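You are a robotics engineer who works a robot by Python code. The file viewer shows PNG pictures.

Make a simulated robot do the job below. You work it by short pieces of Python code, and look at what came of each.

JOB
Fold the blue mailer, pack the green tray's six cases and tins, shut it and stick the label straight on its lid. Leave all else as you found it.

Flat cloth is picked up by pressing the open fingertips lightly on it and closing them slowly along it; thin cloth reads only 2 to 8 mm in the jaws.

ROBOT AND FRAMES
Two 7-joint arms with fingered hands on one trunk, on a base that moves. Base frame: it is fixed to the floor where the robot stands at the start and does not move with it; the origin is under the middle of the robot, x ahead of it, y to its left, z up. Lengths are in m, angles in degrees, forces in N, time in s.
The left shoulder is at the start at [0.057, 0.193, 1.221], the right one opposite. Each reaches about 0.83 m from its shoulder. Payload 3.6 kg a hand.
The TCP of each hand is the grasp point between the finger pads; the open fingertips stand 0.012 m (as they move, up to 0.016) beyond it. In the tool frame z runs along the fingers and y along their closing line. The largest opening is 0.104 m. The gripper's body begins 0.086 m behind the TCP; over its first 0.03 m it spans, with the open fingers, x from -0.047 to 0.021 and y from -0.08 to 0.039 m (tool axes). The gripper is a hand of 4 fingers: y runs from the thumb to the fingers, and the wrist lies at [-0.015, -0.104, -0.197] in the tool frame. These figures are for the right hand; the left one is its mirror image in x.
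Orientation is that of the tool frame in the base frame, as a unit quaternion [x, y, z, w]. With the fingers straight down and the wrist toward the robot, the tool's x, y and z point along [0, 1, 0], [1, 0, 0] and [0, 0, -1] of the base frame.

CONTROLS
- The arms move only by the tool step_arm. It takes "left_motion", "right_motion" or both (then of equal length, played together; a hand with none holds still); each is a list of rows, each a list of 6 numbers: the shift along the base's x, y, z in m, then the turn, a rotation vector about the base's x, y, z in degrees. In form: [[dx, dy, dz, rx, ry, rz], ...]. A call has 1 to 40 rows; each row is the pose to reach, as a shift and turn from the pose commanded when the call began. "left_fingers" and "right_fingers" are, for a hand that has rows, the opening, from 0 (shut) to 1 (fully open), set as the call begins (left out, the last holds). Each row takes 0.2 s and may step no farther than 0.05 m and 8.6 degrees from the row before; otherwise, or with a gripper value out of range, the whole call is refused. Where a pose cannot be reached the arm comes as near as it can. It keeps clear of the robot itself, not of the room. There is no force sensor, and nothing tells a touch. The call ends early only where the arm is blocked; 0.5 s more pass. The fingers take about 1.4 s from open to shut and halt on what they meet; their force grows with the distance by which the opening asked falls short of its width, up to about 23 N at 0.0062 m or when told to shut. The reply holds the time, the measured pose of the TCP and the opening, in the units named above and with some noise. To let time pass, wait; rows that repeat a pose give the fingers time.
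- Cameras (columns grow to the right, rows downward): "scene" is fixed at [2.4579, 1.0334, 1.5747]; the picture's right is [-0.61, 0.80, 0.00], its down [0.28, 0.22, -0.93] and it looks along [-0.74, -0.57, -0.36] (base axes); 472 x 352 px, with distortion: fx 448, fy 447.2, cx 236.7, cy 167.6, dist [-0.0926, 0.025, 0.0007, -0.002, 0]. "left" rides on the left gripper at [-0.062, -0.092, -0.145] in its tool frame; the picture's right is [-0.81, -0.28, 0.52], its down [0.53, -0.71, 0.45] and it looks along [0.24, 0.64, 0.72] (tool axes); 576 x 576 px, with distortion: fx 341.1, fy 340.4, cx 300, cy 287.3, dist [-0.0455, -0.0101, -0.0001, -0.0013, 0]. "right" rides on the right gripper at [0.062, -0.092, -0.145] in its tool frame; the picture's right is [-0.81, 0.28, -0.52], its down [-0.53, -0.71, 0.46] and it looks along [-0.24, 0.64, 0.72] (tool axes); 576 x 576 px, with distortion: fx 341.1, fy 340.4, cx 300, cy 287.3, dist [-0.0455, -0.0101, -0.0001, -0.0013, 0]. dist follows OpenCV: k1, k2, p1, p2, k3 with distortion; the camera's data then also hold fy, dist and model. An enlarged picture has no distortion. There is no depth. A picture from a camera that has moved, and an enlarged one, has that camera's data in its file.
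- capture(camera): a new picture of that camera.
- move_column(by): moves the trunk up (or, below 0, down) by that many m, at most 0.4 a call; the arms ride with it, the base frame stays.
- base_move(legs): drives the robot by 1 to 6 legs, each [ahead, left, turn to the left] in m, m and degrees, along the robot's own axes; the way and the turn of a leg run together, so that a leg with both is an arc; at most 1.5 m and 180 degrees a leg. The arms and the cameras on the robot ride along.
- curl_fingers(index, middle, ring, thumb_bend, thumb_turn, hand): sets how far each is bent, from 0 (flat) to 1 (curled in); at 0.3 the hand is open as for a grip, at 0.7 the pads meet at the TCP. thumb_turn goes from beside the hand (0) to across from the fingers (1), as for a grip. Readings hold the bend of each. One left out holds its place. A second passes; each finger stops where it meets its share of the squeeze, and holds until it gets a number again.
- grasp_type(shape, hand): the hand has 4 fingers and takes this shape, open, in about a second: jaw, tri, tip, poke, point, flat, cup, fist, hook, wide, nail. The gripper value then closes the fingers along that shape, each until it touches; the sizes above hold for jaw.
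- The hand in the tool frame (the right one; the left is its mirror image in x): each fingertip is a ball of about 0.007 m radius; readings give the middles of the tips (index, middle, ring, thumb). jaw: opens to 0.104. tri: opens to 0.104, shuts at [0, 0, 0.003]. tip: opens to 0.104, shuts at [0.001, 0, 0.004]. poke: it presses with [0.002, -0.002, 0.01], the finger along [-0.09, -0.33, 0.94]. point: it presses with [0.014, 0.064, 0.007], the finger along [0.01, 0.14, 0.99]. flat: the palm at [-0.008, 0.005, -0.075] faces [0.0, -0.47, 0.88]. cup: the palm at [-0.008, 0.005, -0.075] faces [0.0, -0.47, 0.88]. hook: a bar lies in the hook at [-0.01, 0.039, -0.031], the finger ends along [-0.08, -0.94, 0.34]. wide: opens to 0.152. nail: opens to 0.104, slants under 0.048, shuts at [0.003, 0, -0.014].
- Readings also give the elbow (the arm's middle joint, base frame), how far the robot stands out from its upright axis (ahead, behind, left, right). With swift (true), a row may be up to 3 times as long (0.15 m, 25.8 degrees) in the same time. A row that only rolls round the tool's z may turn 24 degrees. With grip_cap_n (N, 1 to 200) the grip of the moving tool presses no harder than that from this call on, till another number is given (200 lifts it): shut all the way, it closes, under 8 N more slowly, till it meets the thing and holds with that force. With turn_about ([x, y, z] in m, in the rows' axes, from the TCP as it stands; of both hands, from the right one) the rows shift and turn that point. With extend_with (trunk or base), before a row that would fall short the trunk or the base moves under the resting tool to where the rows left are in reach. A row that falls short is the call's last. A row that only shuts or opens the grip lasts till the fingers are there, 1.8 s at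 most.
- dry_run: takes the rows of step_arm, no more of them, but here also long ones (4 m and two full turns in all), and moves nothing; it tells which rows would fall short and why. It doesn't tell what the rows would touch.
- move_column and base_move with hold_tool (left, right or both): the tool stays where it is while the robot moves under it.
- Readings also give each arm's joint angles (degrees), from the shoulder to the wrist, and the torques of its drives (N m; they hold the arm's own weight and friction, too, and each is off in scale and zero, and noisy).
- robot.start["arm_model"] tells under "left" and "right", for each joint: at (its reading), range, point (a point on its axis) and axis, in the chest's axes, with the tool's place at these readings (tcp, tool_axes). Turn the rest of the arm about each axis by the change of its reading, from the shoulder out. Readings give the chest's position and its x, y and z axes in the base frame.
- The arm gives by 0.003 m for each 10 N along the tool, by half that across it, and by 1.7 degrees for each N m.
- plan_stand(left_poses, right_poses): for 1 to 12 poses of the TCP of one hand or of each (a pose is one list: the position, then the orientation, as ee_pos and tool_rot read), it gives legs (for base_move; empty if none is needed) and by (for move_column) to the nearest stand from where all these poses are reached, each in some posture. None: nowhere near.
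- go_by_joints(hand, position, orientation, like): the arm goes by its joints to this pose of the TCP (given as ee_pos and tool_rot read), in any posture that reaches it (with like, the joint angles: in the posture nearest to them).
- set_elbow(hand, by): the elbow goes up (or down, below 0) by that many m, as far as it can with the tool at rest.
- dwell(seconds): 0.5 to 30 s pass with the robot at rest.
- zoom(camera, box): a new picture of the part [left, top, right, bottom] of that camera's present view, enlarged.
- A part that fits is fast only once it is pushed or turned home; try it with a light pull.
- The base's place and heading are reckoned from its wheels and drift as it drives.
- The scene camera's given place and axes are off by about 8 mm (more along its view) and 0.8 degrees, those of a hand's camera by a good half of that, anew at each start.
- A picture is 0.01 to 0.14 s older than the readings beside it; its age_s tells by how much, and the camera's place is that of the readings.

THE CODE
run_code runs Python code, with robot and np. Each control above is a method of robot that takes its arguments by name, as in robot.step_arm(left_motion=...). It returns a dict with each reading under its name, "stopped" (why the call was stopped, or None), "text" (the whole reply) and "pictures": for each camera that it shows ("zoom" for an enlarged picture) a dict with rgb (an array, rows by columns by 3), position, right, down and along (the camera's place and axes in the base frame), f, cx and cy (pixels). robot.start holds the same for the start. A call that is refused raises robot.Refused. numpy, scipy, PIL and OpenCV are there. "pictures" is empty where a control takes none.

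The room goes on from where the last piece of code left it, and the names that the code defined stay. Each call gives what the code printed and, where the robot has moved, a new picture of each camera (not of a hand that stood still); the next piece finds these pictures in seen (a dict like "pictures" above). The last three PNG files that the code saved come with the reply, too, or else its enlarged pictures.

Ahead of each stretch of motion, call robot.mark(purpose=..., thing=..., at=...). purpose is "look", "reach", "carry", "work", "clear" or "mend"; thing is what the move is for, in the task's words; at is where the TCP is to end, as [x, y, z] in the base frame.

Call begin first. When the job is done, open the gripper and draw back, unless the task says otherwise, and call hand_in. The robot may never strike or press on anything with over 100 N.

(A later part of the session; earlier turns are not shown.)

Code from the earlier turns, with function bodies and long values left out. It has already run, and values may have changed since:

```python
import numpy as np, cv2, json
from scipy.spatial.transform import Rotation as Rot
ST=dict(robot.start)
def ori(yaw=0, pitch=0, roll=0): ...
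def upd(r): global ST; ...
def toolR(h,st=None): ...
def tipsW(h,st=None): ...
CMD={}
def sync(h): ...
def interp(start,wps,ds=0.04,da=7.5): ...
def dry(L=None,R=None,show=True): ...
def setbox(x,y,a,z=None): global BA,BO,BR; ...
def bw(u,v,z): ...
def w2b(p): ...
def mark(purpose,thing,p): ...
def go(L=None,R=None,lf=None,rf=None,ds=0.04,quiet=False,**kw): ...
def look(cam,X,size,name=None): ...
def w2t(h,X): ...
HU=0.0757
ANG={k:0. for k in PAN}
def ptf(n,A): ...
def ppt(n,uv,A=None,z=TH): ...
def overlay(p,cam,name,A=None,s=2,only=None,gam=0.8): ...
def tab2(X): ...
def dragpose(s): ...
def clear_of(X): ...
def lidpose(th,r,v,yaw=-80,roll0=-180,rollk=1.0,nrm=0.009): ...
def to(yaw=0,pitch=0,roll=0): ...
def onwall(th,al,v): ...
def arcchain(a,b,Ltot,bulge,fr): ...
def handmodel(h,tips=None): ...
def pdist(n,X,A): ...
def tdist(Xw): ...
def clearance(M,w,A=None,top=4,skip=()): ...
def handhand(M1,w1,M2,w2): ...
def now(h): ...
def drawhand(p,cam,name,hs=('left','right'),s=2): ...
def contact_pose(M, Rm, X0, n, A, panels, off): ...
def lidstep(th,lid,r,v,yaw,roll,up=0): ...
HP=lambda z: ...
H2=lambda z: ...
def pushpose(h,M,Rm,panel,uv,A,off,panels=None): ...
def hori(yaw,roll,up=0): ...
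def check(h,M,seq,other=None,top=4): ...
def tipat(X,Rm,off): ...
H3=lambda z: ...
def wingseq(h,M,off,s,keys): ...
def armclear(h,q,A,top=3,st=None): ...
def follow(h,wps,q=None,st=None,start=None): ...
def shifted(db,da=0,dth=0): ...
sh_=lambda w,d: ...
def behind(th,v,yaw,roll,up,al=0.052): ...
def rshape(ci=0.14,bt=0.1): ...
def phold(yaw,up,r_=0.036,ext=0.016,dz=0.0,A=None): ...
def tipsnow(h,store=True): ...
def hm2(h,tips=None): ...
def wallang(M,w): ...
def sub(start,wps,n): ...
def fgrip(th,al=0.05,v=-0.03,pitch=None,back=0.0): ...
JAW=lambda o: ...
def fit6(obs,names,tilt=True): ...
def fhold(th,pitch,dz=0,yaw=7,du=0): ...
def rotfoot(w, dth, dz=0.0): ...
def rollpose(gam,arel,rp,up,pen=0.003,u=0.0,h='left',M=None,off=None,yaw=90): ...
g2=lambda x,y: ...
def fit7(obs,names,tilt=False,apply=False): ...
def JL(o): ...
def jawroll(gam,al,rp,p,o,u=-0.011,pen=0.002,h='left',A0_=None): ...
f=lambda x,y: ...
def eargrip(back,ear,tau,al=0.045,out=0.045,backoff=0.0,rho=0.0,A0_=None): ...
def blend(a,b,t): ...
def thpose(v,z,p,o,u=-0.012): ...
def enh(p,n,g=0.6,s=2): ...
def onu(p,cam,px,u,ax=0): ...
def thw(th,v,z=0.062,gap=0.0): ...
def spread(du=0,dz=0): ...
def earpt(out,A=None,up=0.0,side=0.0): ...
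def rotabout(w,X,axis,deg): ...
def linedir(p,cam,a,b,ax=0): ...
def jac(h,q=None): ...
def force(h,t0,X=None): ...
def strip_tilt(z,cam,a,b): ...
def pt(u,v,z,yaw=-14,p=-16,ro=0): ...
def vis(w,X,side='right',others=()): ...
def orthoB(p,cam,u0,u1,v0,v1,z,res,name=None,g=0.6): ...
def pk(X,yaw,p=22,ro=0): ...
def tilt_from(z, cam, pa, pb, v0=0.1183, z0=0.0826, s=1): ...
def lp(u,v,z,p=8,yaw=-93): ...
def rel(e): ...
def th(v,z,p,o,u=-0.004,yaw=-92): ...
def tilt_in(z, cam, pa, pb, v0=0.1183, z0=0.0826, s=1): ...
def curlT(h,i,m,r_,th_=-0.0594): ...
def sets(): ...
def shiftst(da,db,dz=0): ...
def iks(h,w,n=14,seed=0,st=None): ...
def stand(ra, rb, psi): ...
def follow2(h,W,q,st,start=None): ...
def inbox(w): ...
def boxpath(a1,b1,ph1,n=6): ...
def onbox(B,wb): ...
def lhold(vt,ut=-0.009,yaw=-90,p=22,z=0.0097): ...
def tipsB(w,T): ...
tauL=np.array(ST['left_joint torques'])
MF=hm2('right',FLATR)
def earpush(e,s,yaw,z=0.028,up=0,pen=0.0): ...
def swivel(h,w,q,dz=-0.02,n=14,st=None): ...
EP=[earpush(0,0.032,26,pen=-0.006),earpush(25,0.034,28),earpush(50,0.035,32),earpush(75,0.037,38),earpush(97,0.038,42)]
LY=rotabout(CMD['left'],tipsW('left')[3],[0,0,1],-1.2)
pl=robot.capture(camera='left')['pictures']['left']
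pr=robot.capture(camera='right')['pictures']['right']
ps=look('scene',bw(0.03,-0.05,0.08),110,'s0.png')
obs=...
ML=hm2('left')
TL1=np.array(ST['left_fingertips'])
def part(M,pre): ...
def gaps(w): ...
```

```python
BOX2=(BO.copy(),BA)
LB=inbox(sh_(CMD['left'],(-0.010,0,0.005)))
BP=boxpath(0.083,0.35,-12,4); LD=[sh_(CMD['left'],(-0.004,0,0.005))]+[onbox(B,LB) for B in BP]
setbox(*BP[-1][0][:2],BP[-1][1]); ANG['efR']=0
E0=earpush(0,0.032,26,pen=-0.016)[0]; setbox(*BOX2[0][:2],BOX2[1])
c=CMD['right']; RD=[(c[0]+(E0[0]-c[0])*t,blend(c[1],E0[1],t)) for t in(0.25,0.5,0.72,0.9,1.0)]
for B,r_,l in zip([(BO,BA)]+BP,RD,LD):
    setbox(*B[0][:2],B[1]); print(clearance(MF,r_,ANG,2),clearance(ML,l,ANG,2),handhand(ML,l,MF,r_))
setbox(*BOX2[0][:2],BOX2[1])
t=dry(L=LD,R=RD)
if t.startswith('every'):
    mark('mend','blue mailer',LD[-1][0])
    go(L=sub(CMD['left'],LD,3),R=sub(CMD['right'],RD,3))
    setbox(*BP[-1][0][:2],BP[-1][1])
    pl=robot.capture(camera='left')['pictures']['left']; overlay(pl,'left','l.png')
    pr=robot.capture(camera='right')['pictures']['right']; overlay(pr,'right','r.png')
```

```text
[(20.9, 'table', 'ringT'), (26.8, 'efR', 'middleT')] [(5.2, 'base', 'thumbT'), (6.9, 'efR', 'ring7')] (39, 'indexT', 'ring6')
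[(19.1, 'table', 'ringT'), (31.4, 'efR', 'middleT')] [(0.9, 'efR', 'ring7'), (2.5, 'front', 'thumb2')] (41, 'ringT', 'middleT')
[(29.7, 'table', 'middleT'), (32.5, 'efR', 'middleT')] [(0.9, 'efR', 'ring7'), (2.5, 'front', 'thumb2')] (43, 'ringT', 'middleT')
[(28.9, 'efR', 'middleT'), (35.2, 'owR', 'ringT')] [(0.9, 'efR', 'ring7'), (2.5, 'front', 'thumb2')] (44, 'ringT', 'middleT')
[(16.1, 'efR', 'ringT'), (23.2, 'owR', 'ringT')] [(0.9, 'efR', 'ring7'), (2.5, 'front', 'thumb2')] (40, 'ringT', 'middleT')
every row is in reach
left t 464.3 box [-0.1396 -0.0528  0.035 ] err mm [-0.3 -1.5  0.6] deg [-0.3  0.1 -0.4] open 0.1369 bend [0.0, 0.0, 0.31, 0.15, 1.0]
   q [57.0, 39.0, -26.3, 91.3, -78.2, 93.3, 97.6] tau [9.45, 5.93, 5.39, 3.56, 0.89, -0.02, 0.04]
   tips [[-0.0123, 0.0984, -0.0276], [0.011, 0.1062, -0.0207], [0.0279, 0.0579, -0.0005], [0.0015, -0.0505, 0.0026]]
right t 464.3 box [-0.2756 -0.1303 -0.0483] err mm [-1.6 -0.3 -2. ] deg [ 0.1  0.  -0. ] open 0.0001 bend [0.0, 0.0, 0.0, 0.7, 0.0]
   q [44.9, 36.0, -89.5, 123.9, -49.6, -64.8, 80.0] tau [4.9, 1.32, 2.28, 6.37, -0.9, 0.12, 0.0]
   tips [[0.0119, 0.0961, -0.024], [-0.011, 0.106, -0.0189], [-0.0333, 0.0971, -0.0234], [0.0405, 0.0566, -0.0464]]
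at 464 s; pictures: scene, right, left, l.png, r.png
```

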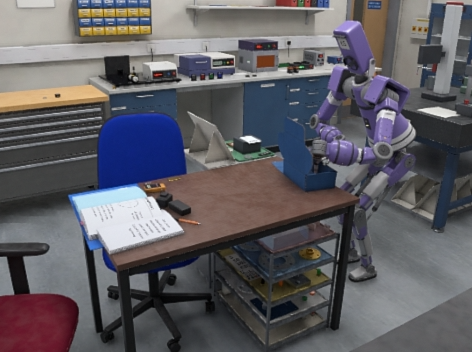

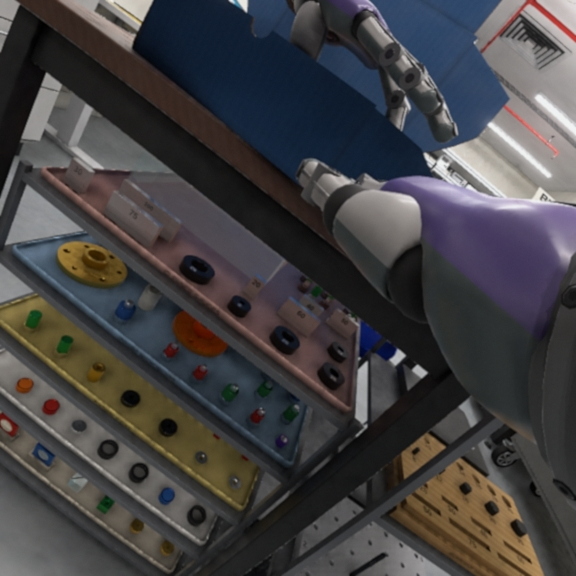

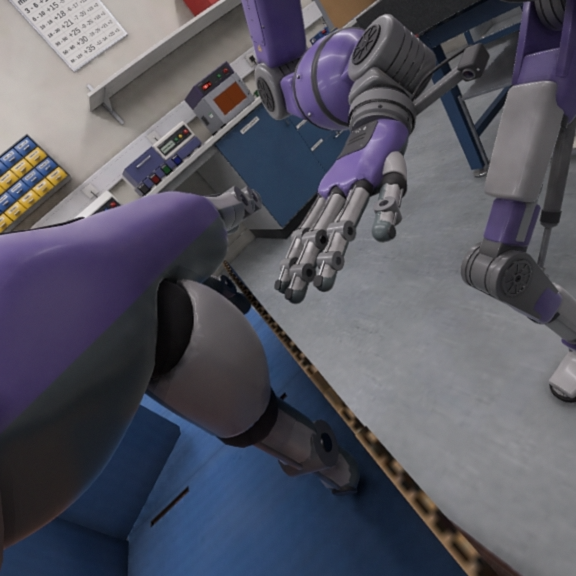

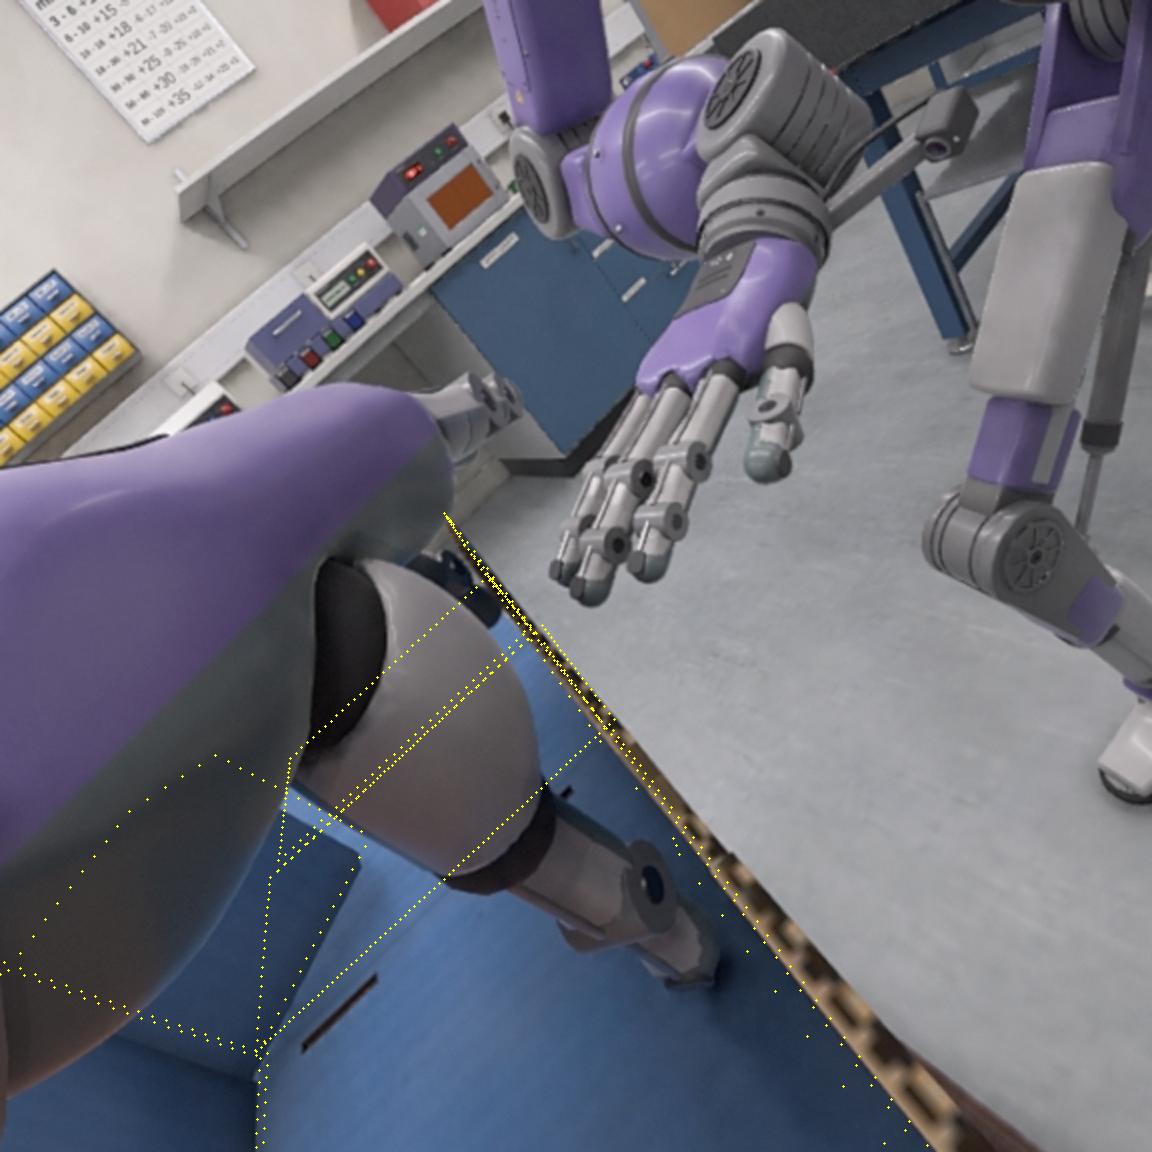

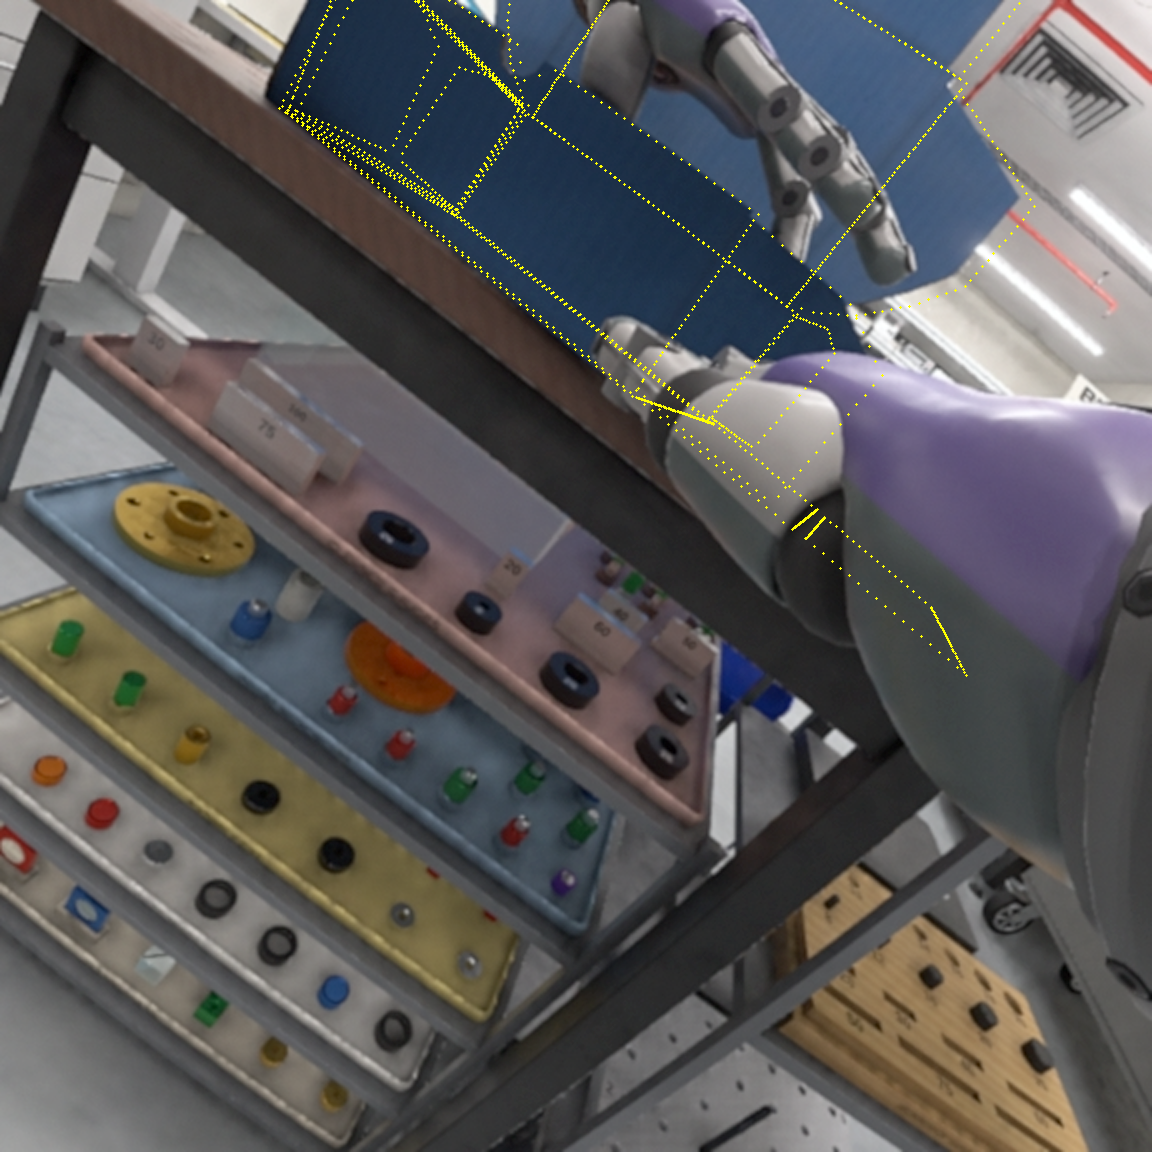

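```python
obs=[(pl,'left','base',(0.0757,-0.1153,0.0027),f(255,1078)),(pl,'left','base',(0.0265,-0.1118,0.0027),f(376,978)),(pl,'left','base',(0.0547,-0.1118,0.0027),f(303,1049)),(pl,'left','base',(-0.0547,-0.1118,0.0027),f(571,790)),(pr,'right','owL',(-0.078,0.1183,0),f(267,96)),(pl,'left','ebR',(0.079,-0.1878),f(363,862)),(pr,'right','front',(-0.1577,-0.1153),f(752,207))]
fit7(obs,['front','ebR'],apply=True)
print(np.round(w2b(tipsW('left')),4).tolist())
HK=[lhold(-0.055,-0.045,-101,21,0.018),lhold(-0.068,-0.02,-92,22,0.018),lhold(-0.066,-0.009,-86.5,22,0.017),lhold(-0.061,-0.009,-86.5,22,0.014)]
for w in interp(CMD['left'],HK,0.012): print(tipsB(w,TL1)[2:],clearance(ML,w,ANG,3,skip=('base',)))
for q,e,a in follow('left',HK): print(np.round(q),armclear('left',q,ANG,3)[0])
w=lhold(-0.061,-0.009,-90,22,0.0102)
for b in(0.5,0.6,0.66,0.7):
    T_=curlT('left',b,b,b,-0.0505); print(b,tipsB(w,T_),[ (e,clearance(hm2('left',T_),w,dict(ANG,ebR=e,efR=e),2,skip=('base',))) for e in(88,96)])
```

```text
{'front': 81.6, 'ebR': 54.9} pose [-1.8  5.3  1.7] res [1, 1, -1, 1, 1, -2, -1, 1, -2, 1, 0, -5, -1, 1]
table [0.0824 0.3556 0.    ] -10.3
[[-0.1226, -0.152, 0.0941], [-0.1045, -0.1697, 0.0904], [-0.0743, -0.1401, 0.0552], [-0.0612, -0.0366, 0.0155]]
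[[-0.062, -0.145, 0.056], [-0.056, -0.041, 0.016]] [(9.1, 'table', 'thumbT'), (11.4, 'front', 'thumb2'), (12.4, 'efR', 'middleT')]
[[-0.05, -0.152, 0.058], [-0.05, -0.048, 0.017]] [(10.1, 'table', 'thumbT'), (16.0, 'efR', 'indexT'), (16.6, 'front', 'thumb2')]
[[-0.038, -0.158, 0.06], [-0.045, -0.055, 0.018]] [(11.0, 'table', 'thumbT'), (19.8, 'efR', 'indexT'), (21.8, 'front', 'thumb2')]
[[-0.024, -0.162, 0.06], [-0.037, -0.059, 0.018]] [(11.0, 'table', 'thumbT'), (27.1, 'efR', 'indexT'), (29.5, 'front', 'thumb2')]
[[-0.011, -0.165, 0.061], [-0.028, -0.064, 0.018]] [(11.0, 'table', 'thumbT'), (26.1, 'ebR', 'ring7'), (35.4, 'lid', 'wrist')]
[[0.003, -0.168, 0.061], [-0.02, -0.068, 0.018]] [(11.0, 'table', 'thumbT'), (15.1, 'ebR', 'ring7'), (33.3, 'lid', 'wrist')]
[[0.013, -0.166, 0.061], [-0.014, -0.067, 0.017]] [(5.4, 'ebR', 'ring7'), (10.5, 'table', 'thumbT'), (33.8, 'lid', 'wrist')]
[[0.023, -0.164, 0.06], [-0.009, -0.066, 0.017]] [(-2.2, 'ebR', 'ring7'), (10.0, 'table', 'thumbT'), (34.2, 'lid', 'wrist')]
[[0.023, -0.159, 0.057], [-0.009, -0.061, 0.014]] [(-7.2, 'ebR', 'ring7'), (7.0, 'table', 'thumbT'), (34.1, 'lid', 'wrist')]
[ 56.  37. -25.  92. -81.  86. 105.] [(40, 'front', 6), (42, 'stL', 6), (43, 'iwL', 6)]
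[ 57.  35. -24.  91. -84.  79. 110.] [(37, 'front', 6), (38, 'lid', 9), (39, 'stL', 6)]
[ 56.  35. -23.  90. -86.  75. 112.] [(36, 'front', 6), (38, 'stL', 6), (39, 'iwL', 6)]
[ 56.  35. -22.  90. -85.  76. 111.] [(34, 'front', 6), (36, 'stL', 6), (37, 'iwL', 6)]
0.5 [[-0.016, -0.139, 0.04], [0.001, -0.139, 0.04], [0.018, -0.138, 0.043], [-0.01, -0.061, 0.011]] [(88, [(3.8, 'table', 'thumbT'), (11.6, 'ebR', 'ringT')]), (96, [(3.8, 'table', 'thumbT'), (20.2, 'ebR', 'ringT')])]
0.6 [[-0.016, -0.127, 0.035], [0.001, -0.127, 0.035], [0.018, -0.126, 0.039], [-0.01, -0.061, 0.011]] [(88, [(-0.4, 'ebR', 'ringT'), (0.9, 'efR', 'indexT')]), (96, [(3.8, 'table', 'thumbT'), (8.2, 'ebR', 'ringT')])]
0.66 [[-0.016, -0.12, 0.032], [0.001, -0.12, 0.032], [0.018, -0.118, 0.036], [-0.01, -0.061, 0.011]] [(88, [(-7.0, 'ebR', 'ringT'), (-6.3, 'efR', 'indexT')]), (96, [(1.0, 'ebR', 'ringT'), (2.4, 'efR', 'indexT')])]
0.7 [[-0.016, -0.115, 0.03], [0.001, -0.115, 0.03], [0.018, -0.114, 0.034], [-0.01, -0.061, 0.011]] [(88, [(-6.3, 'ebR', 'ring7'), (-6.2, 'efR', 'index7')]), (96, [(-3.9, 'ebR', 'ringT'), (-2.4, 'efR', 'indexT')])]
at 464 s; pictures: none, as the robot has not moved
```

```python
HK=[lhold(-0.058,-0.045,-101,21,0.018),lhold(-0.076,-0.022,-92,21,0.018),lhold(-0.076,-0.009,-86,21,0.017),lhold(-0.066,-0.009,-86,21,0.015)]
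for w in interp(CMD['left'],HK,0.012)[3:]: print(tipsB(w,TL1)[2:],clearance(ML,w,ANG,2,skip=('base',)))
mark('reach','blue mailer right back ear',HK[-1][0])
go(L=[w+(0.016,) for w in HK]); tauL=np.array(ST['left_joint torques'])
print(np.round(w2b(tipsW('left')),4).tolist())
w=lhold(-0.066,-0.009,-86,21,0.002); go(L=[w+(0.005,)]); print(np.round(w2b(tipsW('left')),4).tolist(),force('left',tauL,tipsW('left')[3]))
pl=robot.capture(camera='left')['pictures']['left']; overlay(pl,'left','l.png')
```

```text
[[-0.025, -0.167, 0.06], [-0.037, -0.064, 0.018]] [(11.0, 'table', 'thumbT'), (28.0, 'efR', 'indexT')]
[[-0.012, -0.172, 0.06], [-0.03, -0.07, 0.018]] [(11.0, 'table', 'thumbT'), (29.8, 'ebR', 'ring7')]
[[0.001, -0.177, 0.06], [-0.022, -0.076, 0.018]] [(11.0, 'table', 'thumbT'), (21.9, 'ebR', 'ring7')]
[[0.013, -0.176, 0.059], [-0.015, -0.076, 0.018]] [(10.5, 'table', 'thumbT'), (13.1, 'ebR', 'ring7')]
[[0.024, -0.174, 0.059], [-0.009, -0.076, 0.017]] [(8.4, 'ebR', 'ring7'), (10.0, 'table', 'thumbT')]
[[0.024, -0.164, 0.057], [-0.009, -0.066, 0.015]] [(-1.6, 'ebR', 'ring7'), (8.0, 'table', 'thumbT')]
left t 466.6 box [-0.0075 -0.1129  0.0332] err mm [-0.2 -0.7 -2.3] deg [-0.1  0.2 -0.2] open 0.1369 bend [0.0, 0.0, 0.31, 0.15, 1.0]
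   q [56.0, 34.3, -23.0, 90.4, -87.0, 75.3, 113.1] tau [10.48, 5.72, 5.12, 4.5, 0.8, -0.26, 0.03]
   tips [[-0.0123, 0.0984, -0.0276], [0.011, 0.1062, -0.0207], [0.0279, 0.0586, -0.0002], [0.0015, -0.0505, 0.0026]]
[[-0.0141, -0.1953, 0.0944], [0.0098, -0.2035, 0.0907], [0.0241, -0.1655, 0.0544], [-0.0091, -0.0667, 0.0126]]
left t 467.7 box [-0.0065 -0.1132  0.0296] err mm [ 0.7 -1.   7.1] deg [ 0.7 -0.3  0.1] open 0.1366 bend [0.0, 0.0, 0.31, 0.15, 1.0]
   q [56.1, 34.2, -23.6, 90.3, -88.0, 74.9, 113.0] tau [5.43, 6.22, 1.74, 1.1, -1.22, -0.07, -0.15]
   tips [[-0.0123, 0.0984, -0.0276], [0.011, 0.1062, -0.0207], [0.028, 0.0582, 0.0003], [-0.0008, -0.0486, 0.0029]]
[[-0.0132, -0.1965, 0.0896], [0.0107, -0.2046, 0.086], [0.0252, -0.1657, 0.0497], [-0.0104, -0.0688, 0.01]] [  2.1  -0.3 -14.7]
at 468 s; pictures: scene, left, l.png
```

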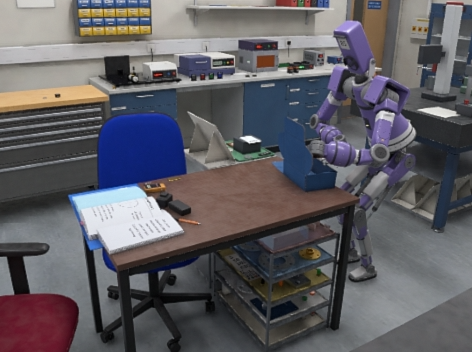

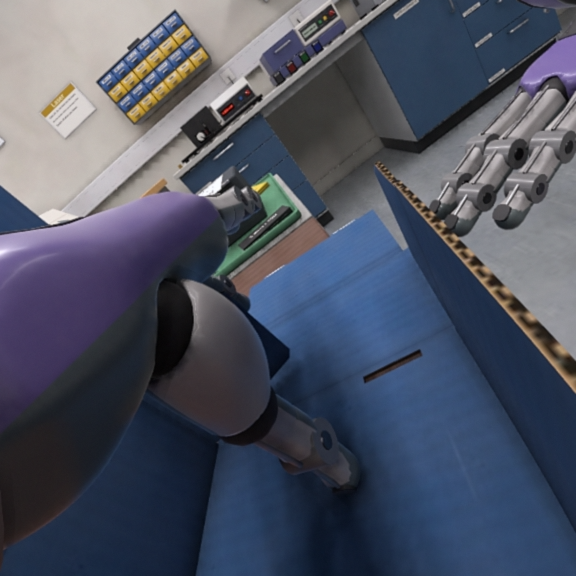

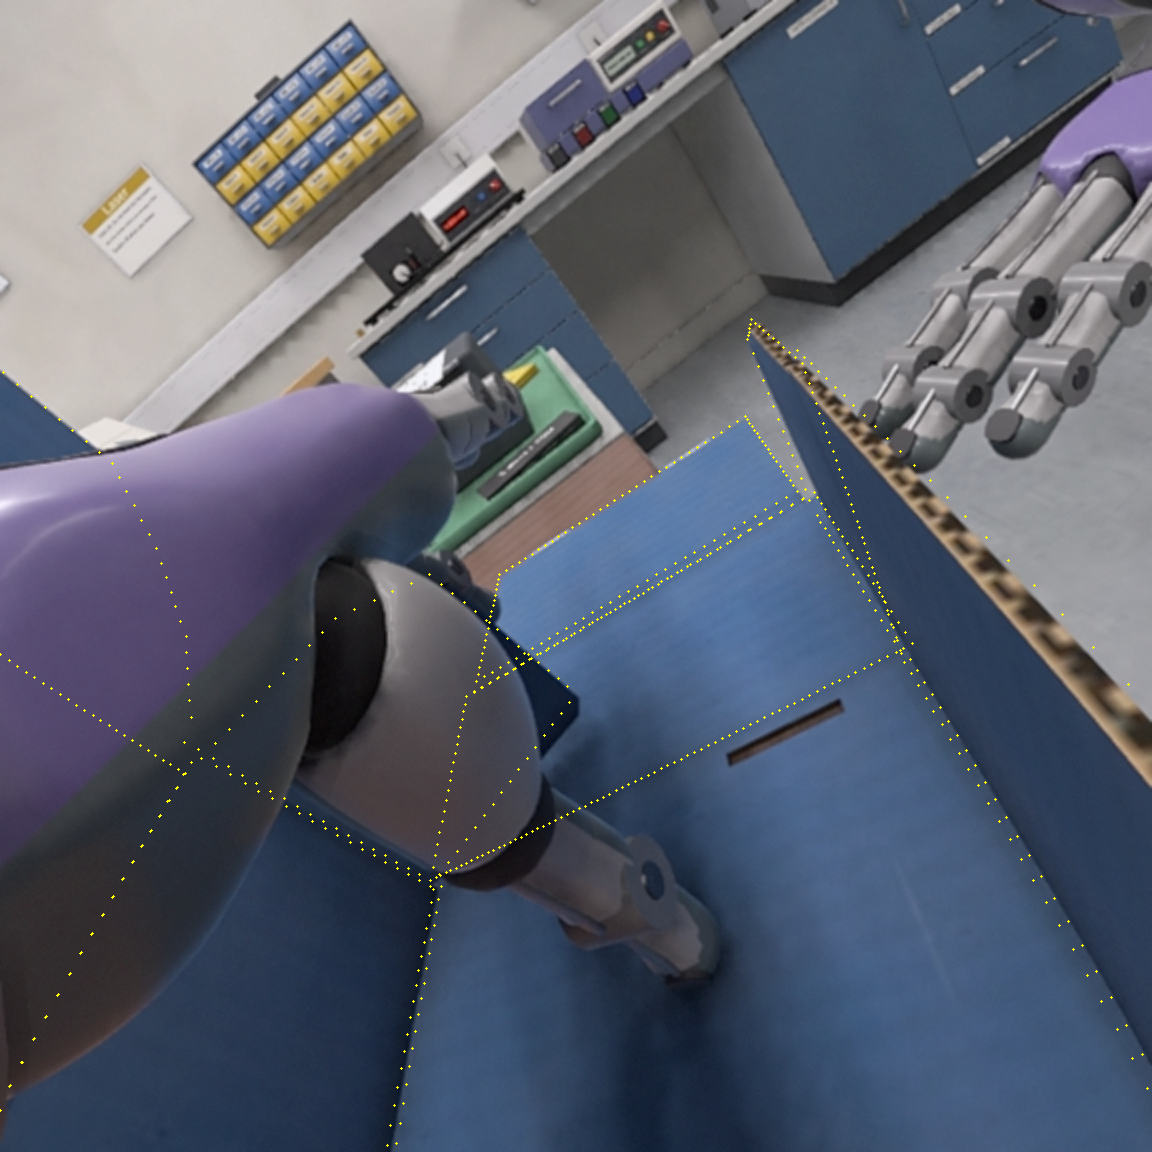

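```python
mark('work','blue mailer right back ear',CMD['left'][0])
upd(robot.curl_fingers(ring=0.71,hand='left')); print(ST['left_bend'],np.round(w2b(tipsW('left')),4).tolist(),force('left',tauL,tipsW('left')[3]))
mark('reach','blue mailer right front ear',CMD['right'][0])
upd(robot.curl_fingers(middle=0.9,ring=0.9,hand='right')); print(ST['right_bend'],ST['right_fingertips']); print(ST['left_bend'],np.round(w2b(tipsW('left')),4).tolist())
pl=robot.capture(camera='left')['pictures']['left']; overlay(pl,'left','l.png',dict(ANG,ebR=90))
```

```text
[0.0, 0.0, 0.64, 0.1, 1.0] [[-0.0135, -0.1951, 0.0897], [0.0105, -0.2031, 0.086], [0.0221, -0.1235, 0.0368], [-0.0102, -0.0658, 0.0108]] [  2.2  -1.3 -17.1]
[0.0, 0.29, 0.35, 0.34, 0.09] [[0.0119, 0.0961, -0.024], [-0.0118, 0.0592, 0.009], [-0.0334, 0.051, 0.0018], [0.0405, 0.0566, -0.0464]]
[0.0, 0.0, 0.7, 0.09, 1.0] [[-0.0133, -0.1948, 0.0899], [0.0106, -0.2029, 0.0862], [0.0203, -0.1162, 0.032], [-0.0102, -0.0655, 0.0112]]
at 471 s; pictures: scene, right, l.png
```

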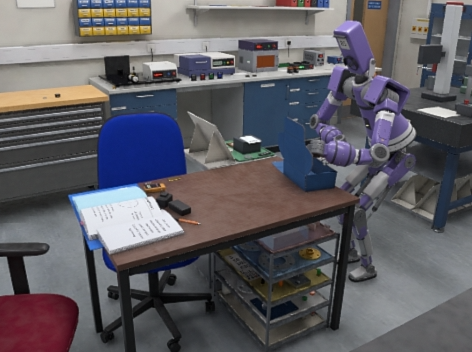

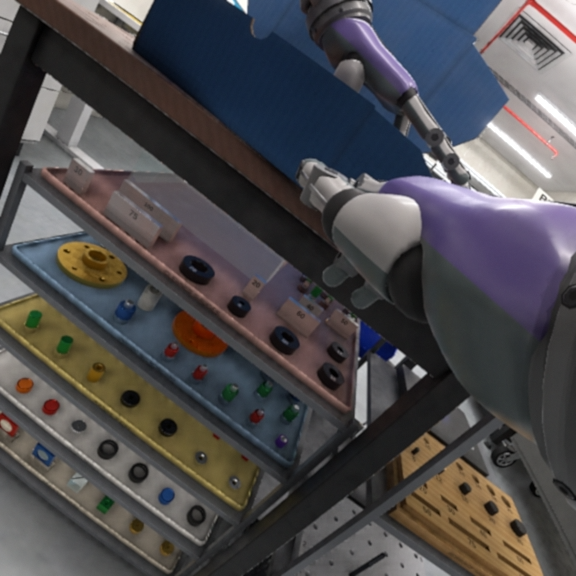

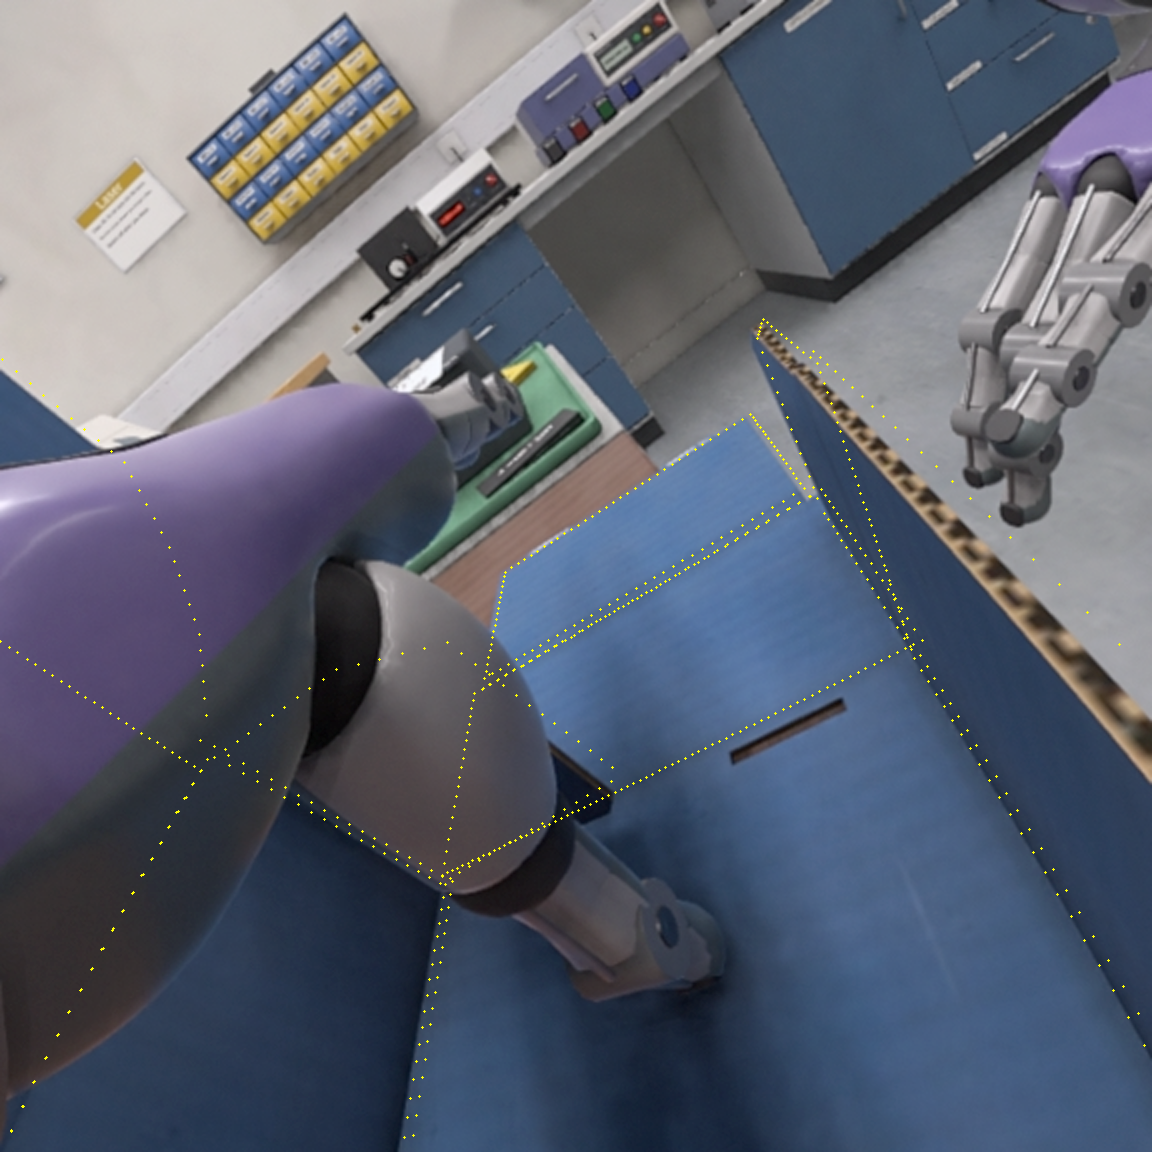

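```python
IDX=np.array([[0.0119,0.0961,-0.024],[-0.0095,-0.002,-0.04],[-0.025,-0.002,-0.04],[0.0405,0.0566,-0.0464]]); MI=hm2('right',IDX)
ANG.update(ebR=95,efR=0,front=83)
def earpush(e,s,yaw,z=0.042,up=-14,pen=0.0):
    A=dict(ANG,efR=e); R_,t=ptf('efR',A); X0=BO+BR@ppt('efR',(-(HU+z),-(0.1153+s)),A,z=0)[0]; n=BR@R_[:,2]
    w=contact_pose(MI,hori(yaw,0,up),X0,n,A,['efR'],IDX[0])[0]
    return (w[0]+n*pen,w[1]),A
EP=[earpush(0,0.046,26,pen=-0.008),earpush(25,0.045,28,z=0.04),earpush(50,0.043,32,z=0.038),earpush(75,0.04,38,z=0.036),earpush(97,0.038,42,z=0.035)]
LY=rotabout(CMD['left'],tipsW('left')[3],[0,0,1],-3.5); ML=hm2('left'); LP=rotabout((np.array(ST['left_ee_pos']),toolR('left')),tipsW('left')[3],[0,0,1],-3.5)
for w,A in EP: print(tipsB(w,IDX)[0],clearance(MI,w,A,3),handhand(ML,LP,MI,w))
print([(np.round(q).astype(int).tolist(),round(e,1)) for q,e,a in follow('right',[w for w,_ in EP])])
t=dry(R=[w for w,_ in EP],L=[LY])
if t.startswith('every'):
    go(R=[EP[0][0]+(0.01,)],quiet=True); print(ST['right_bend'],ST['right_fingertips'])
    if ST['right_bend'][1]>0.8:
        mark('work','blue mailer right front ear',EP[-1][0][0])
        go(R=[w+(0.012,) for w,_ in EP[1:3]],L=[LY])
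        print(np.round(w2b(tipsW('left')),4).tolist(),force('left',tauL,tipsW('left')[3]))
    pl=robot.capture(camera='left')['pictures']['left']; overlay(pl,'left','l.png',dict(ANG,efR=50))
```

```text
[-0.097, -0.161, 0.041] [(8.1, 'efR', 'indexT'), (35.8, 'owR', 'indexT'), (41.4, 'front', 'indexT')] (79, 'indexT', 'index7')
[-0.069, -0.16, 0.043] [(0.1, 'efR', 'indexT'), (32.6, 'owR', 'indexT'), (38.4, 'iwR', 'ring4')] (56, 'indexT', 'index6')
[-0.053, -0.15, 0.043] [(0.1, 'efR', 'indexT'), (23.8, 'iwR', 'ring5'), (24.6, 'owR', 'middle5')] (47, 'index7', 'index5')
[-0.044, -0.134, 0.042] [(0.1, 'efR', 'indexT'), (16.2, 'iwR', 'ring6'), (16.7, 'stR', 'ring6')] (39, 'indexT', 'ring2')
[-0.041, -0.119, 0.041] [(0.1, 'efR', 'indexT'), (8.2, 'front', 'thumbT'), (13.4, 'owR', 'middle6')] (31, 'indexT', 'ring1')
[([56, 38, -84, 136, -17, -75, 65], np.float64(0.0)), ([61, 39, -82, 133, -10, -70, 63], np.float64(0.0)), ([64, 39, -82, 130, -5, -65, 60], np.float64(0.0)), ([69, 39, -83, 126, 2, -58, 56], np.float64(0.0)), ([72, 38, -84, 124, 6, -54, 53], np.float64(0.0))]
every row is in reach
[0.0, 0.76, 0.78, 0.34, 0.1] [[0.0119, 0.0961, -0.024], [-0.01, -0.0066, -0.0072], [-0.0252, -0.0104, -0.0139], [0.0405, 0.0566, -0.0464]]
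at 472 s; pictures: scene, right, l.png
```

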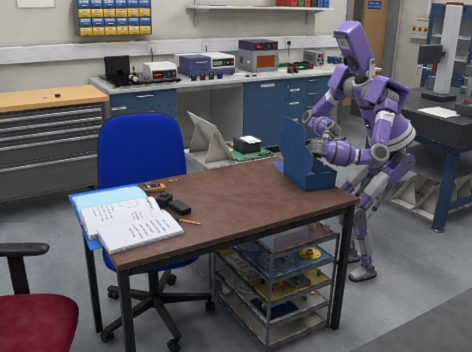

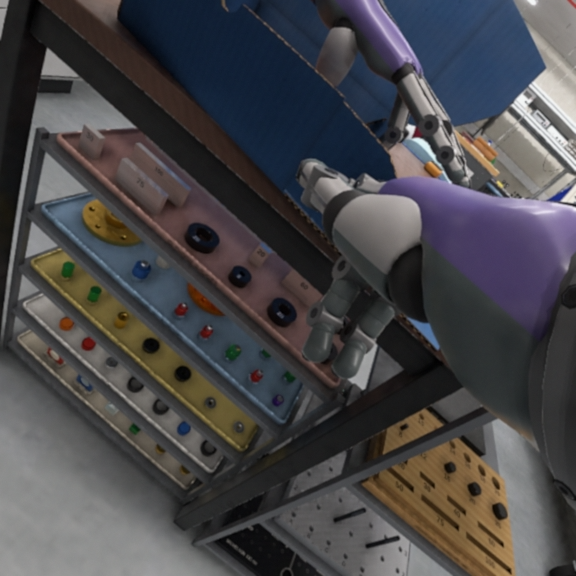

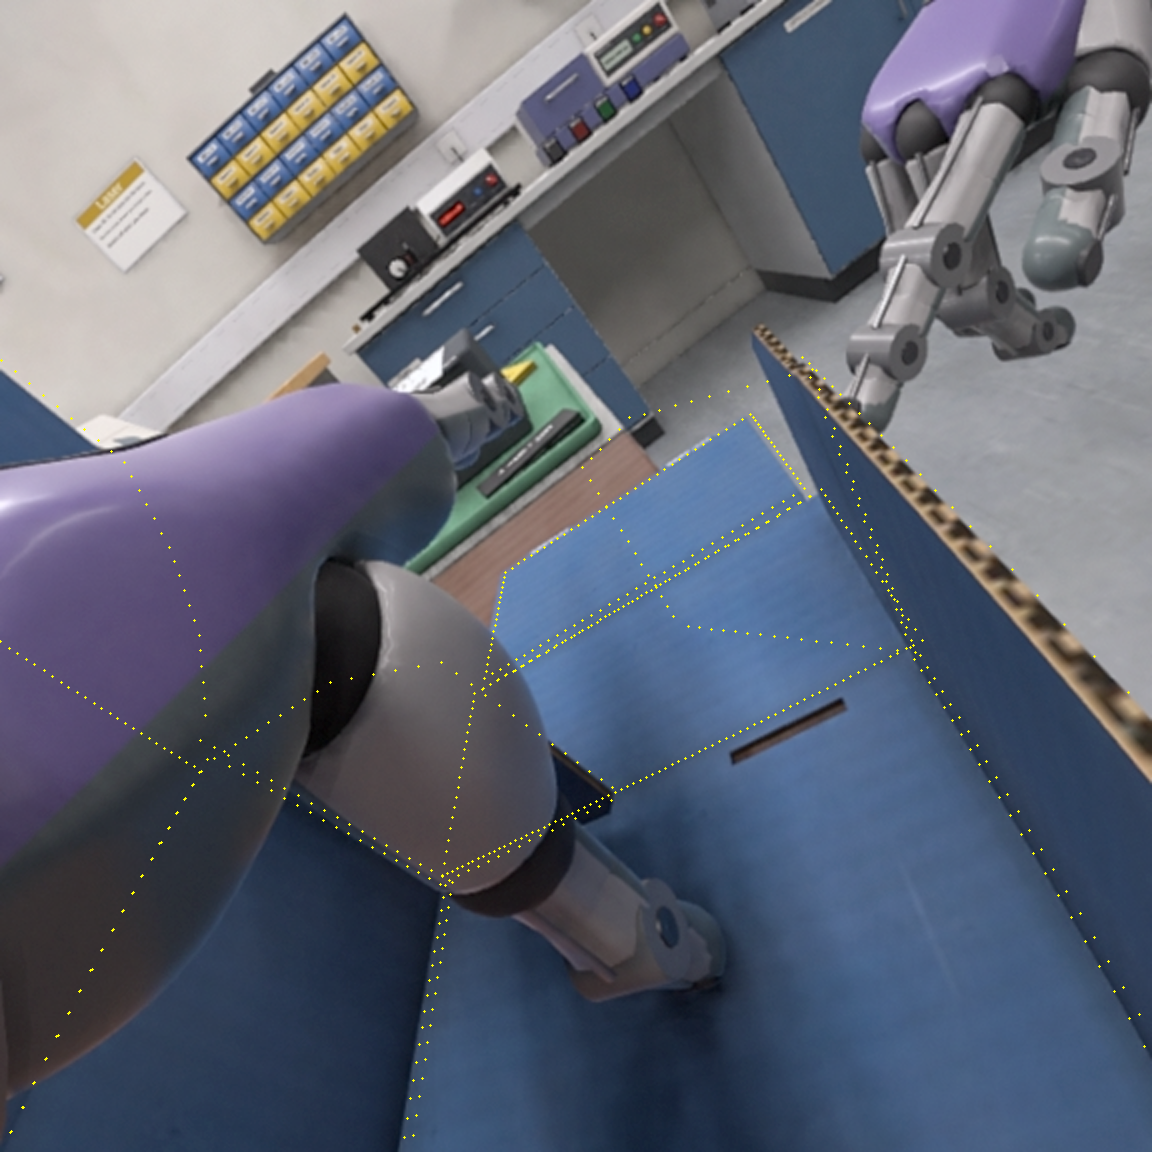

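```python
mark('work','blue mailer right front ear',EP[-1][0][0])
go(R=[w+(0.012,) for w,_ in EP[1:3]],L=[LY]); print(ST['right_fingertips'])
print(np.round(w2b(tipsW('left')),4).tolist(),force('left',tauL,tipsW('left')[3]))
pl=robot.capture(camera='left')['pictures']['left']; overlay(pl,'left','l.png',dict(ANG,efR=50))
```

```text
left t 474.1 box [-0.0085 -0.1115  0.0305] err mm [1.7 0.8 8. ] deg [ 1.3 -0.2 -0. ] open 0.1377 bend [0.0, 0.0, 0.7, 0.09, 1.0]
   q [58.1, 34.0, -24.7, 88.4, -86.9, 77.8, 110.8] tau [3.81, 4.31, 0.69, 0.32, -1.07, 0.05, -0.27]
   tips [[-0.0123, 0.0984, -0.0276], [0.011, 0.1062, -0.0207], [0.027, 0.0068, -0.0001], [-0.0003, -0.0496, 0.0026]]
right t 474.1 box [-0.122  -0.2062 -0.0051] err mm [-1.1 -0.3 -1.1] deg [ 0.4 -0.1 -0.3] open 0.0396 bend [0.0, 0.9, 0.9, 0.34, 0.16]
   q [62.8, 38.8, -80.5, 130.2, -5.2, -64.6, 59.4] tau [9.02, 0.67, 4.74, 4.88, -0.94, 0.65, 0.1]
   tips [[0.0119, 0.0961, -0.024], [-0.009, -0.0142, -0.0381], [-0.0238, -0.0172, -0.0434], [0.0405, 0.0566, -0.0464]]
[[0.0119, 0.0961, -0.024], [-0.009, -0.0142, -0.0381], [-0.0238, -0.0172, -0.0434], [0.0405, 0.0566, -0.0464]]
[[-0.0203, -0.1949, 0.0896], [0.0031, -0.2044, 0.0859], [0.0186, -0.1176, 0.033], [-0.0091, -0.0657, 0.0113]] [  2.9  -3.6 -19.3]
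at 474 s; pictures: scene, right, left, l.png
```

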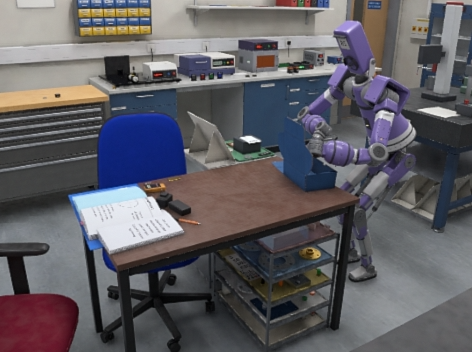

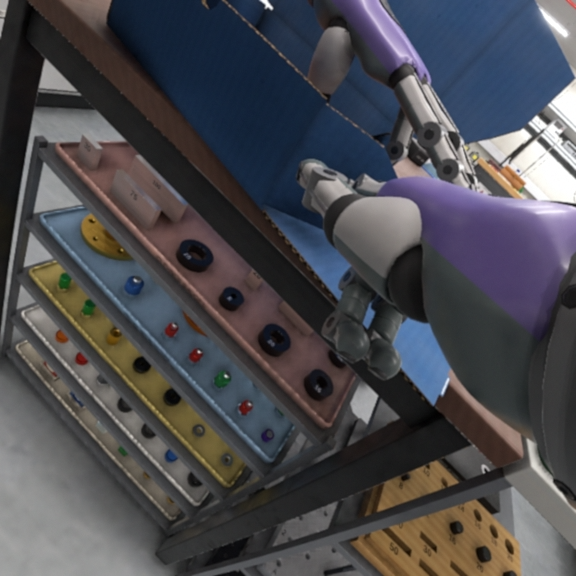

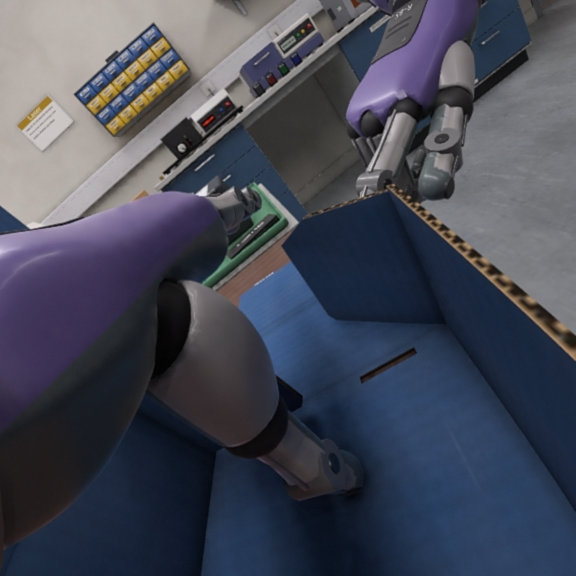

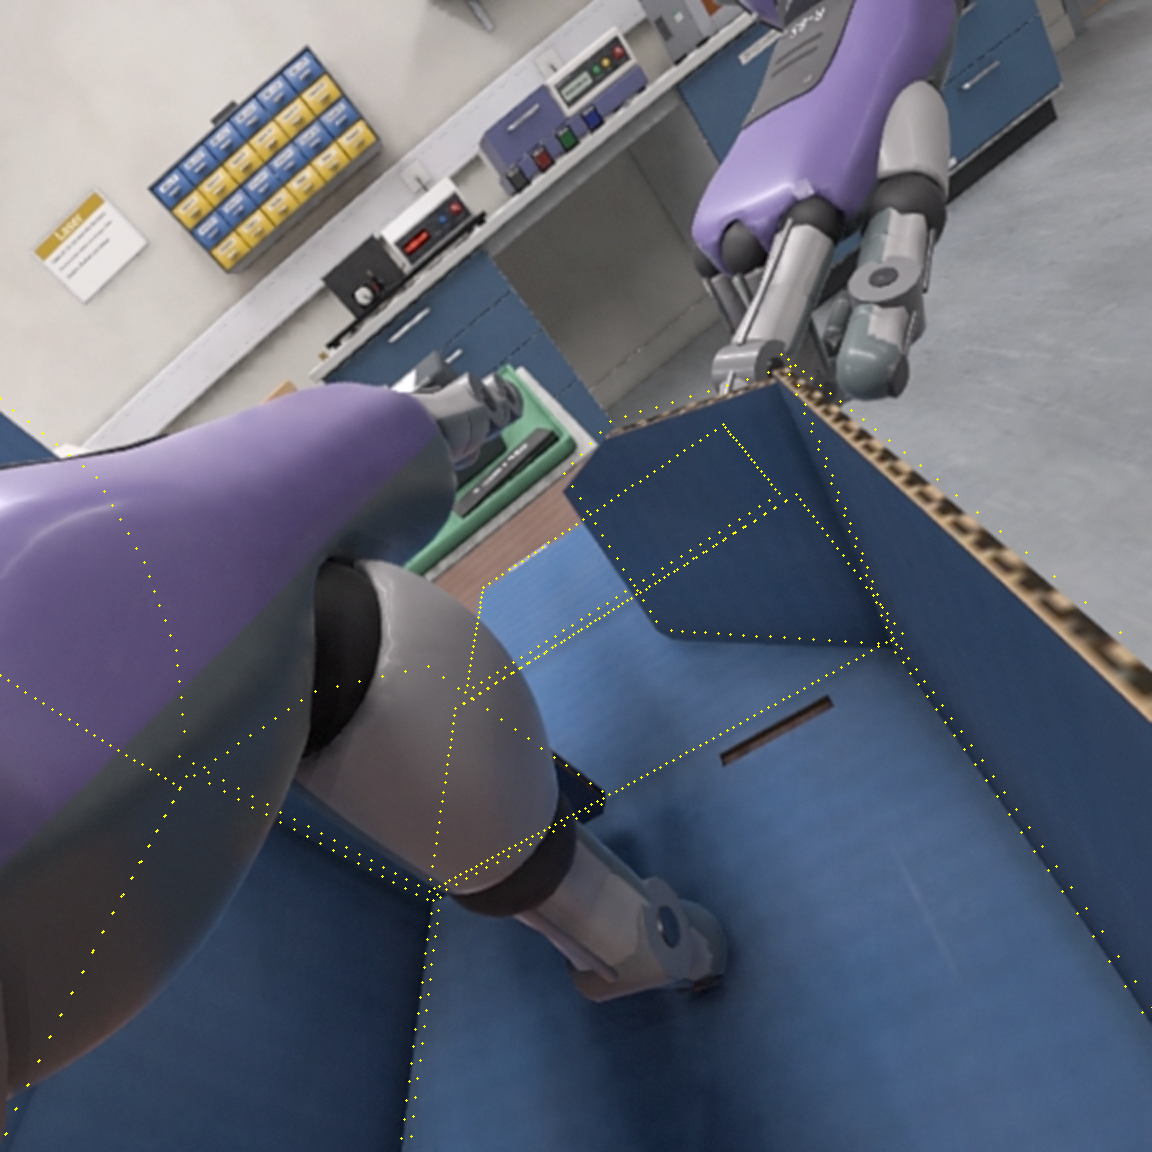

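```python
go(R=[w+(0.01,) for w,_ in EP[3:]]); ANG['efR']=97
pl=robot.capture(camera='left')['pictures']['left']; overlay(pl,'left','l0.png')
upd(robot.curl_fingers(index=0.70,middle=0.67,hand='left')); print(ST['left_bend'],np.round(w2b(tipsW('left')),4).tolist())
upd(robot.dwell(seconds=1.0)); print(ST['left_bend'],np.round(w2b(tipsW('left')),4).tolist(),force('left',tauL,tipsW('left')[3]))
pl=robot.capture(camera='left')['pictures']['left']; overlay(pl,'left','l.png')
pr=robot.capture(camera='right')['pictures']['right']; overlay(pr,'right','r.png')
```

```text
right t 475.1 box [-0.0996 -0.1883 -0.006 ] err mm [-1.  -1.7 -0.4] deg [ 0.1 -0.2 -0.6] open 0.0397 bend [0.0, 0.9, 0.9, 0.34, 0.16]
   q [70.8, 38.1, -82.8, 124.2, 5.1, -54.1, 52.5] tau [10.86, 0.38, 4.97, 4.94, -0.5, 0.88, -0.02]
   tips [[0.0106, 0.096, -0.0232], [-0.0093, -0.0137, -0.0388], [-0.0238, -0.0172, -0.0434], [0.0405, 0.0566, -0.0464]]
[0.35, 0.27, 0.7, 0.38, 0.98] [[-0.018, -0.1596, 0.0419], [0.0052, -0.1713, 0.045], [0.0185, -0.1184, 0.032], [-0.0106, -0.0638, 0.0113]]
[0.38, 0.31, 0.7, 0.38, 0.98] [[-0.0183, -0.1567, 0.04], [0.0046, -0.1666, 0.041], [0.0185, -0.1184, 0.032], [-0.0106, -0.0638, 0.0113]] [  3.   -3.8 -19.6]
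at 477 s; pictures: scene, right, left, l0.png, l.png, r.png
```

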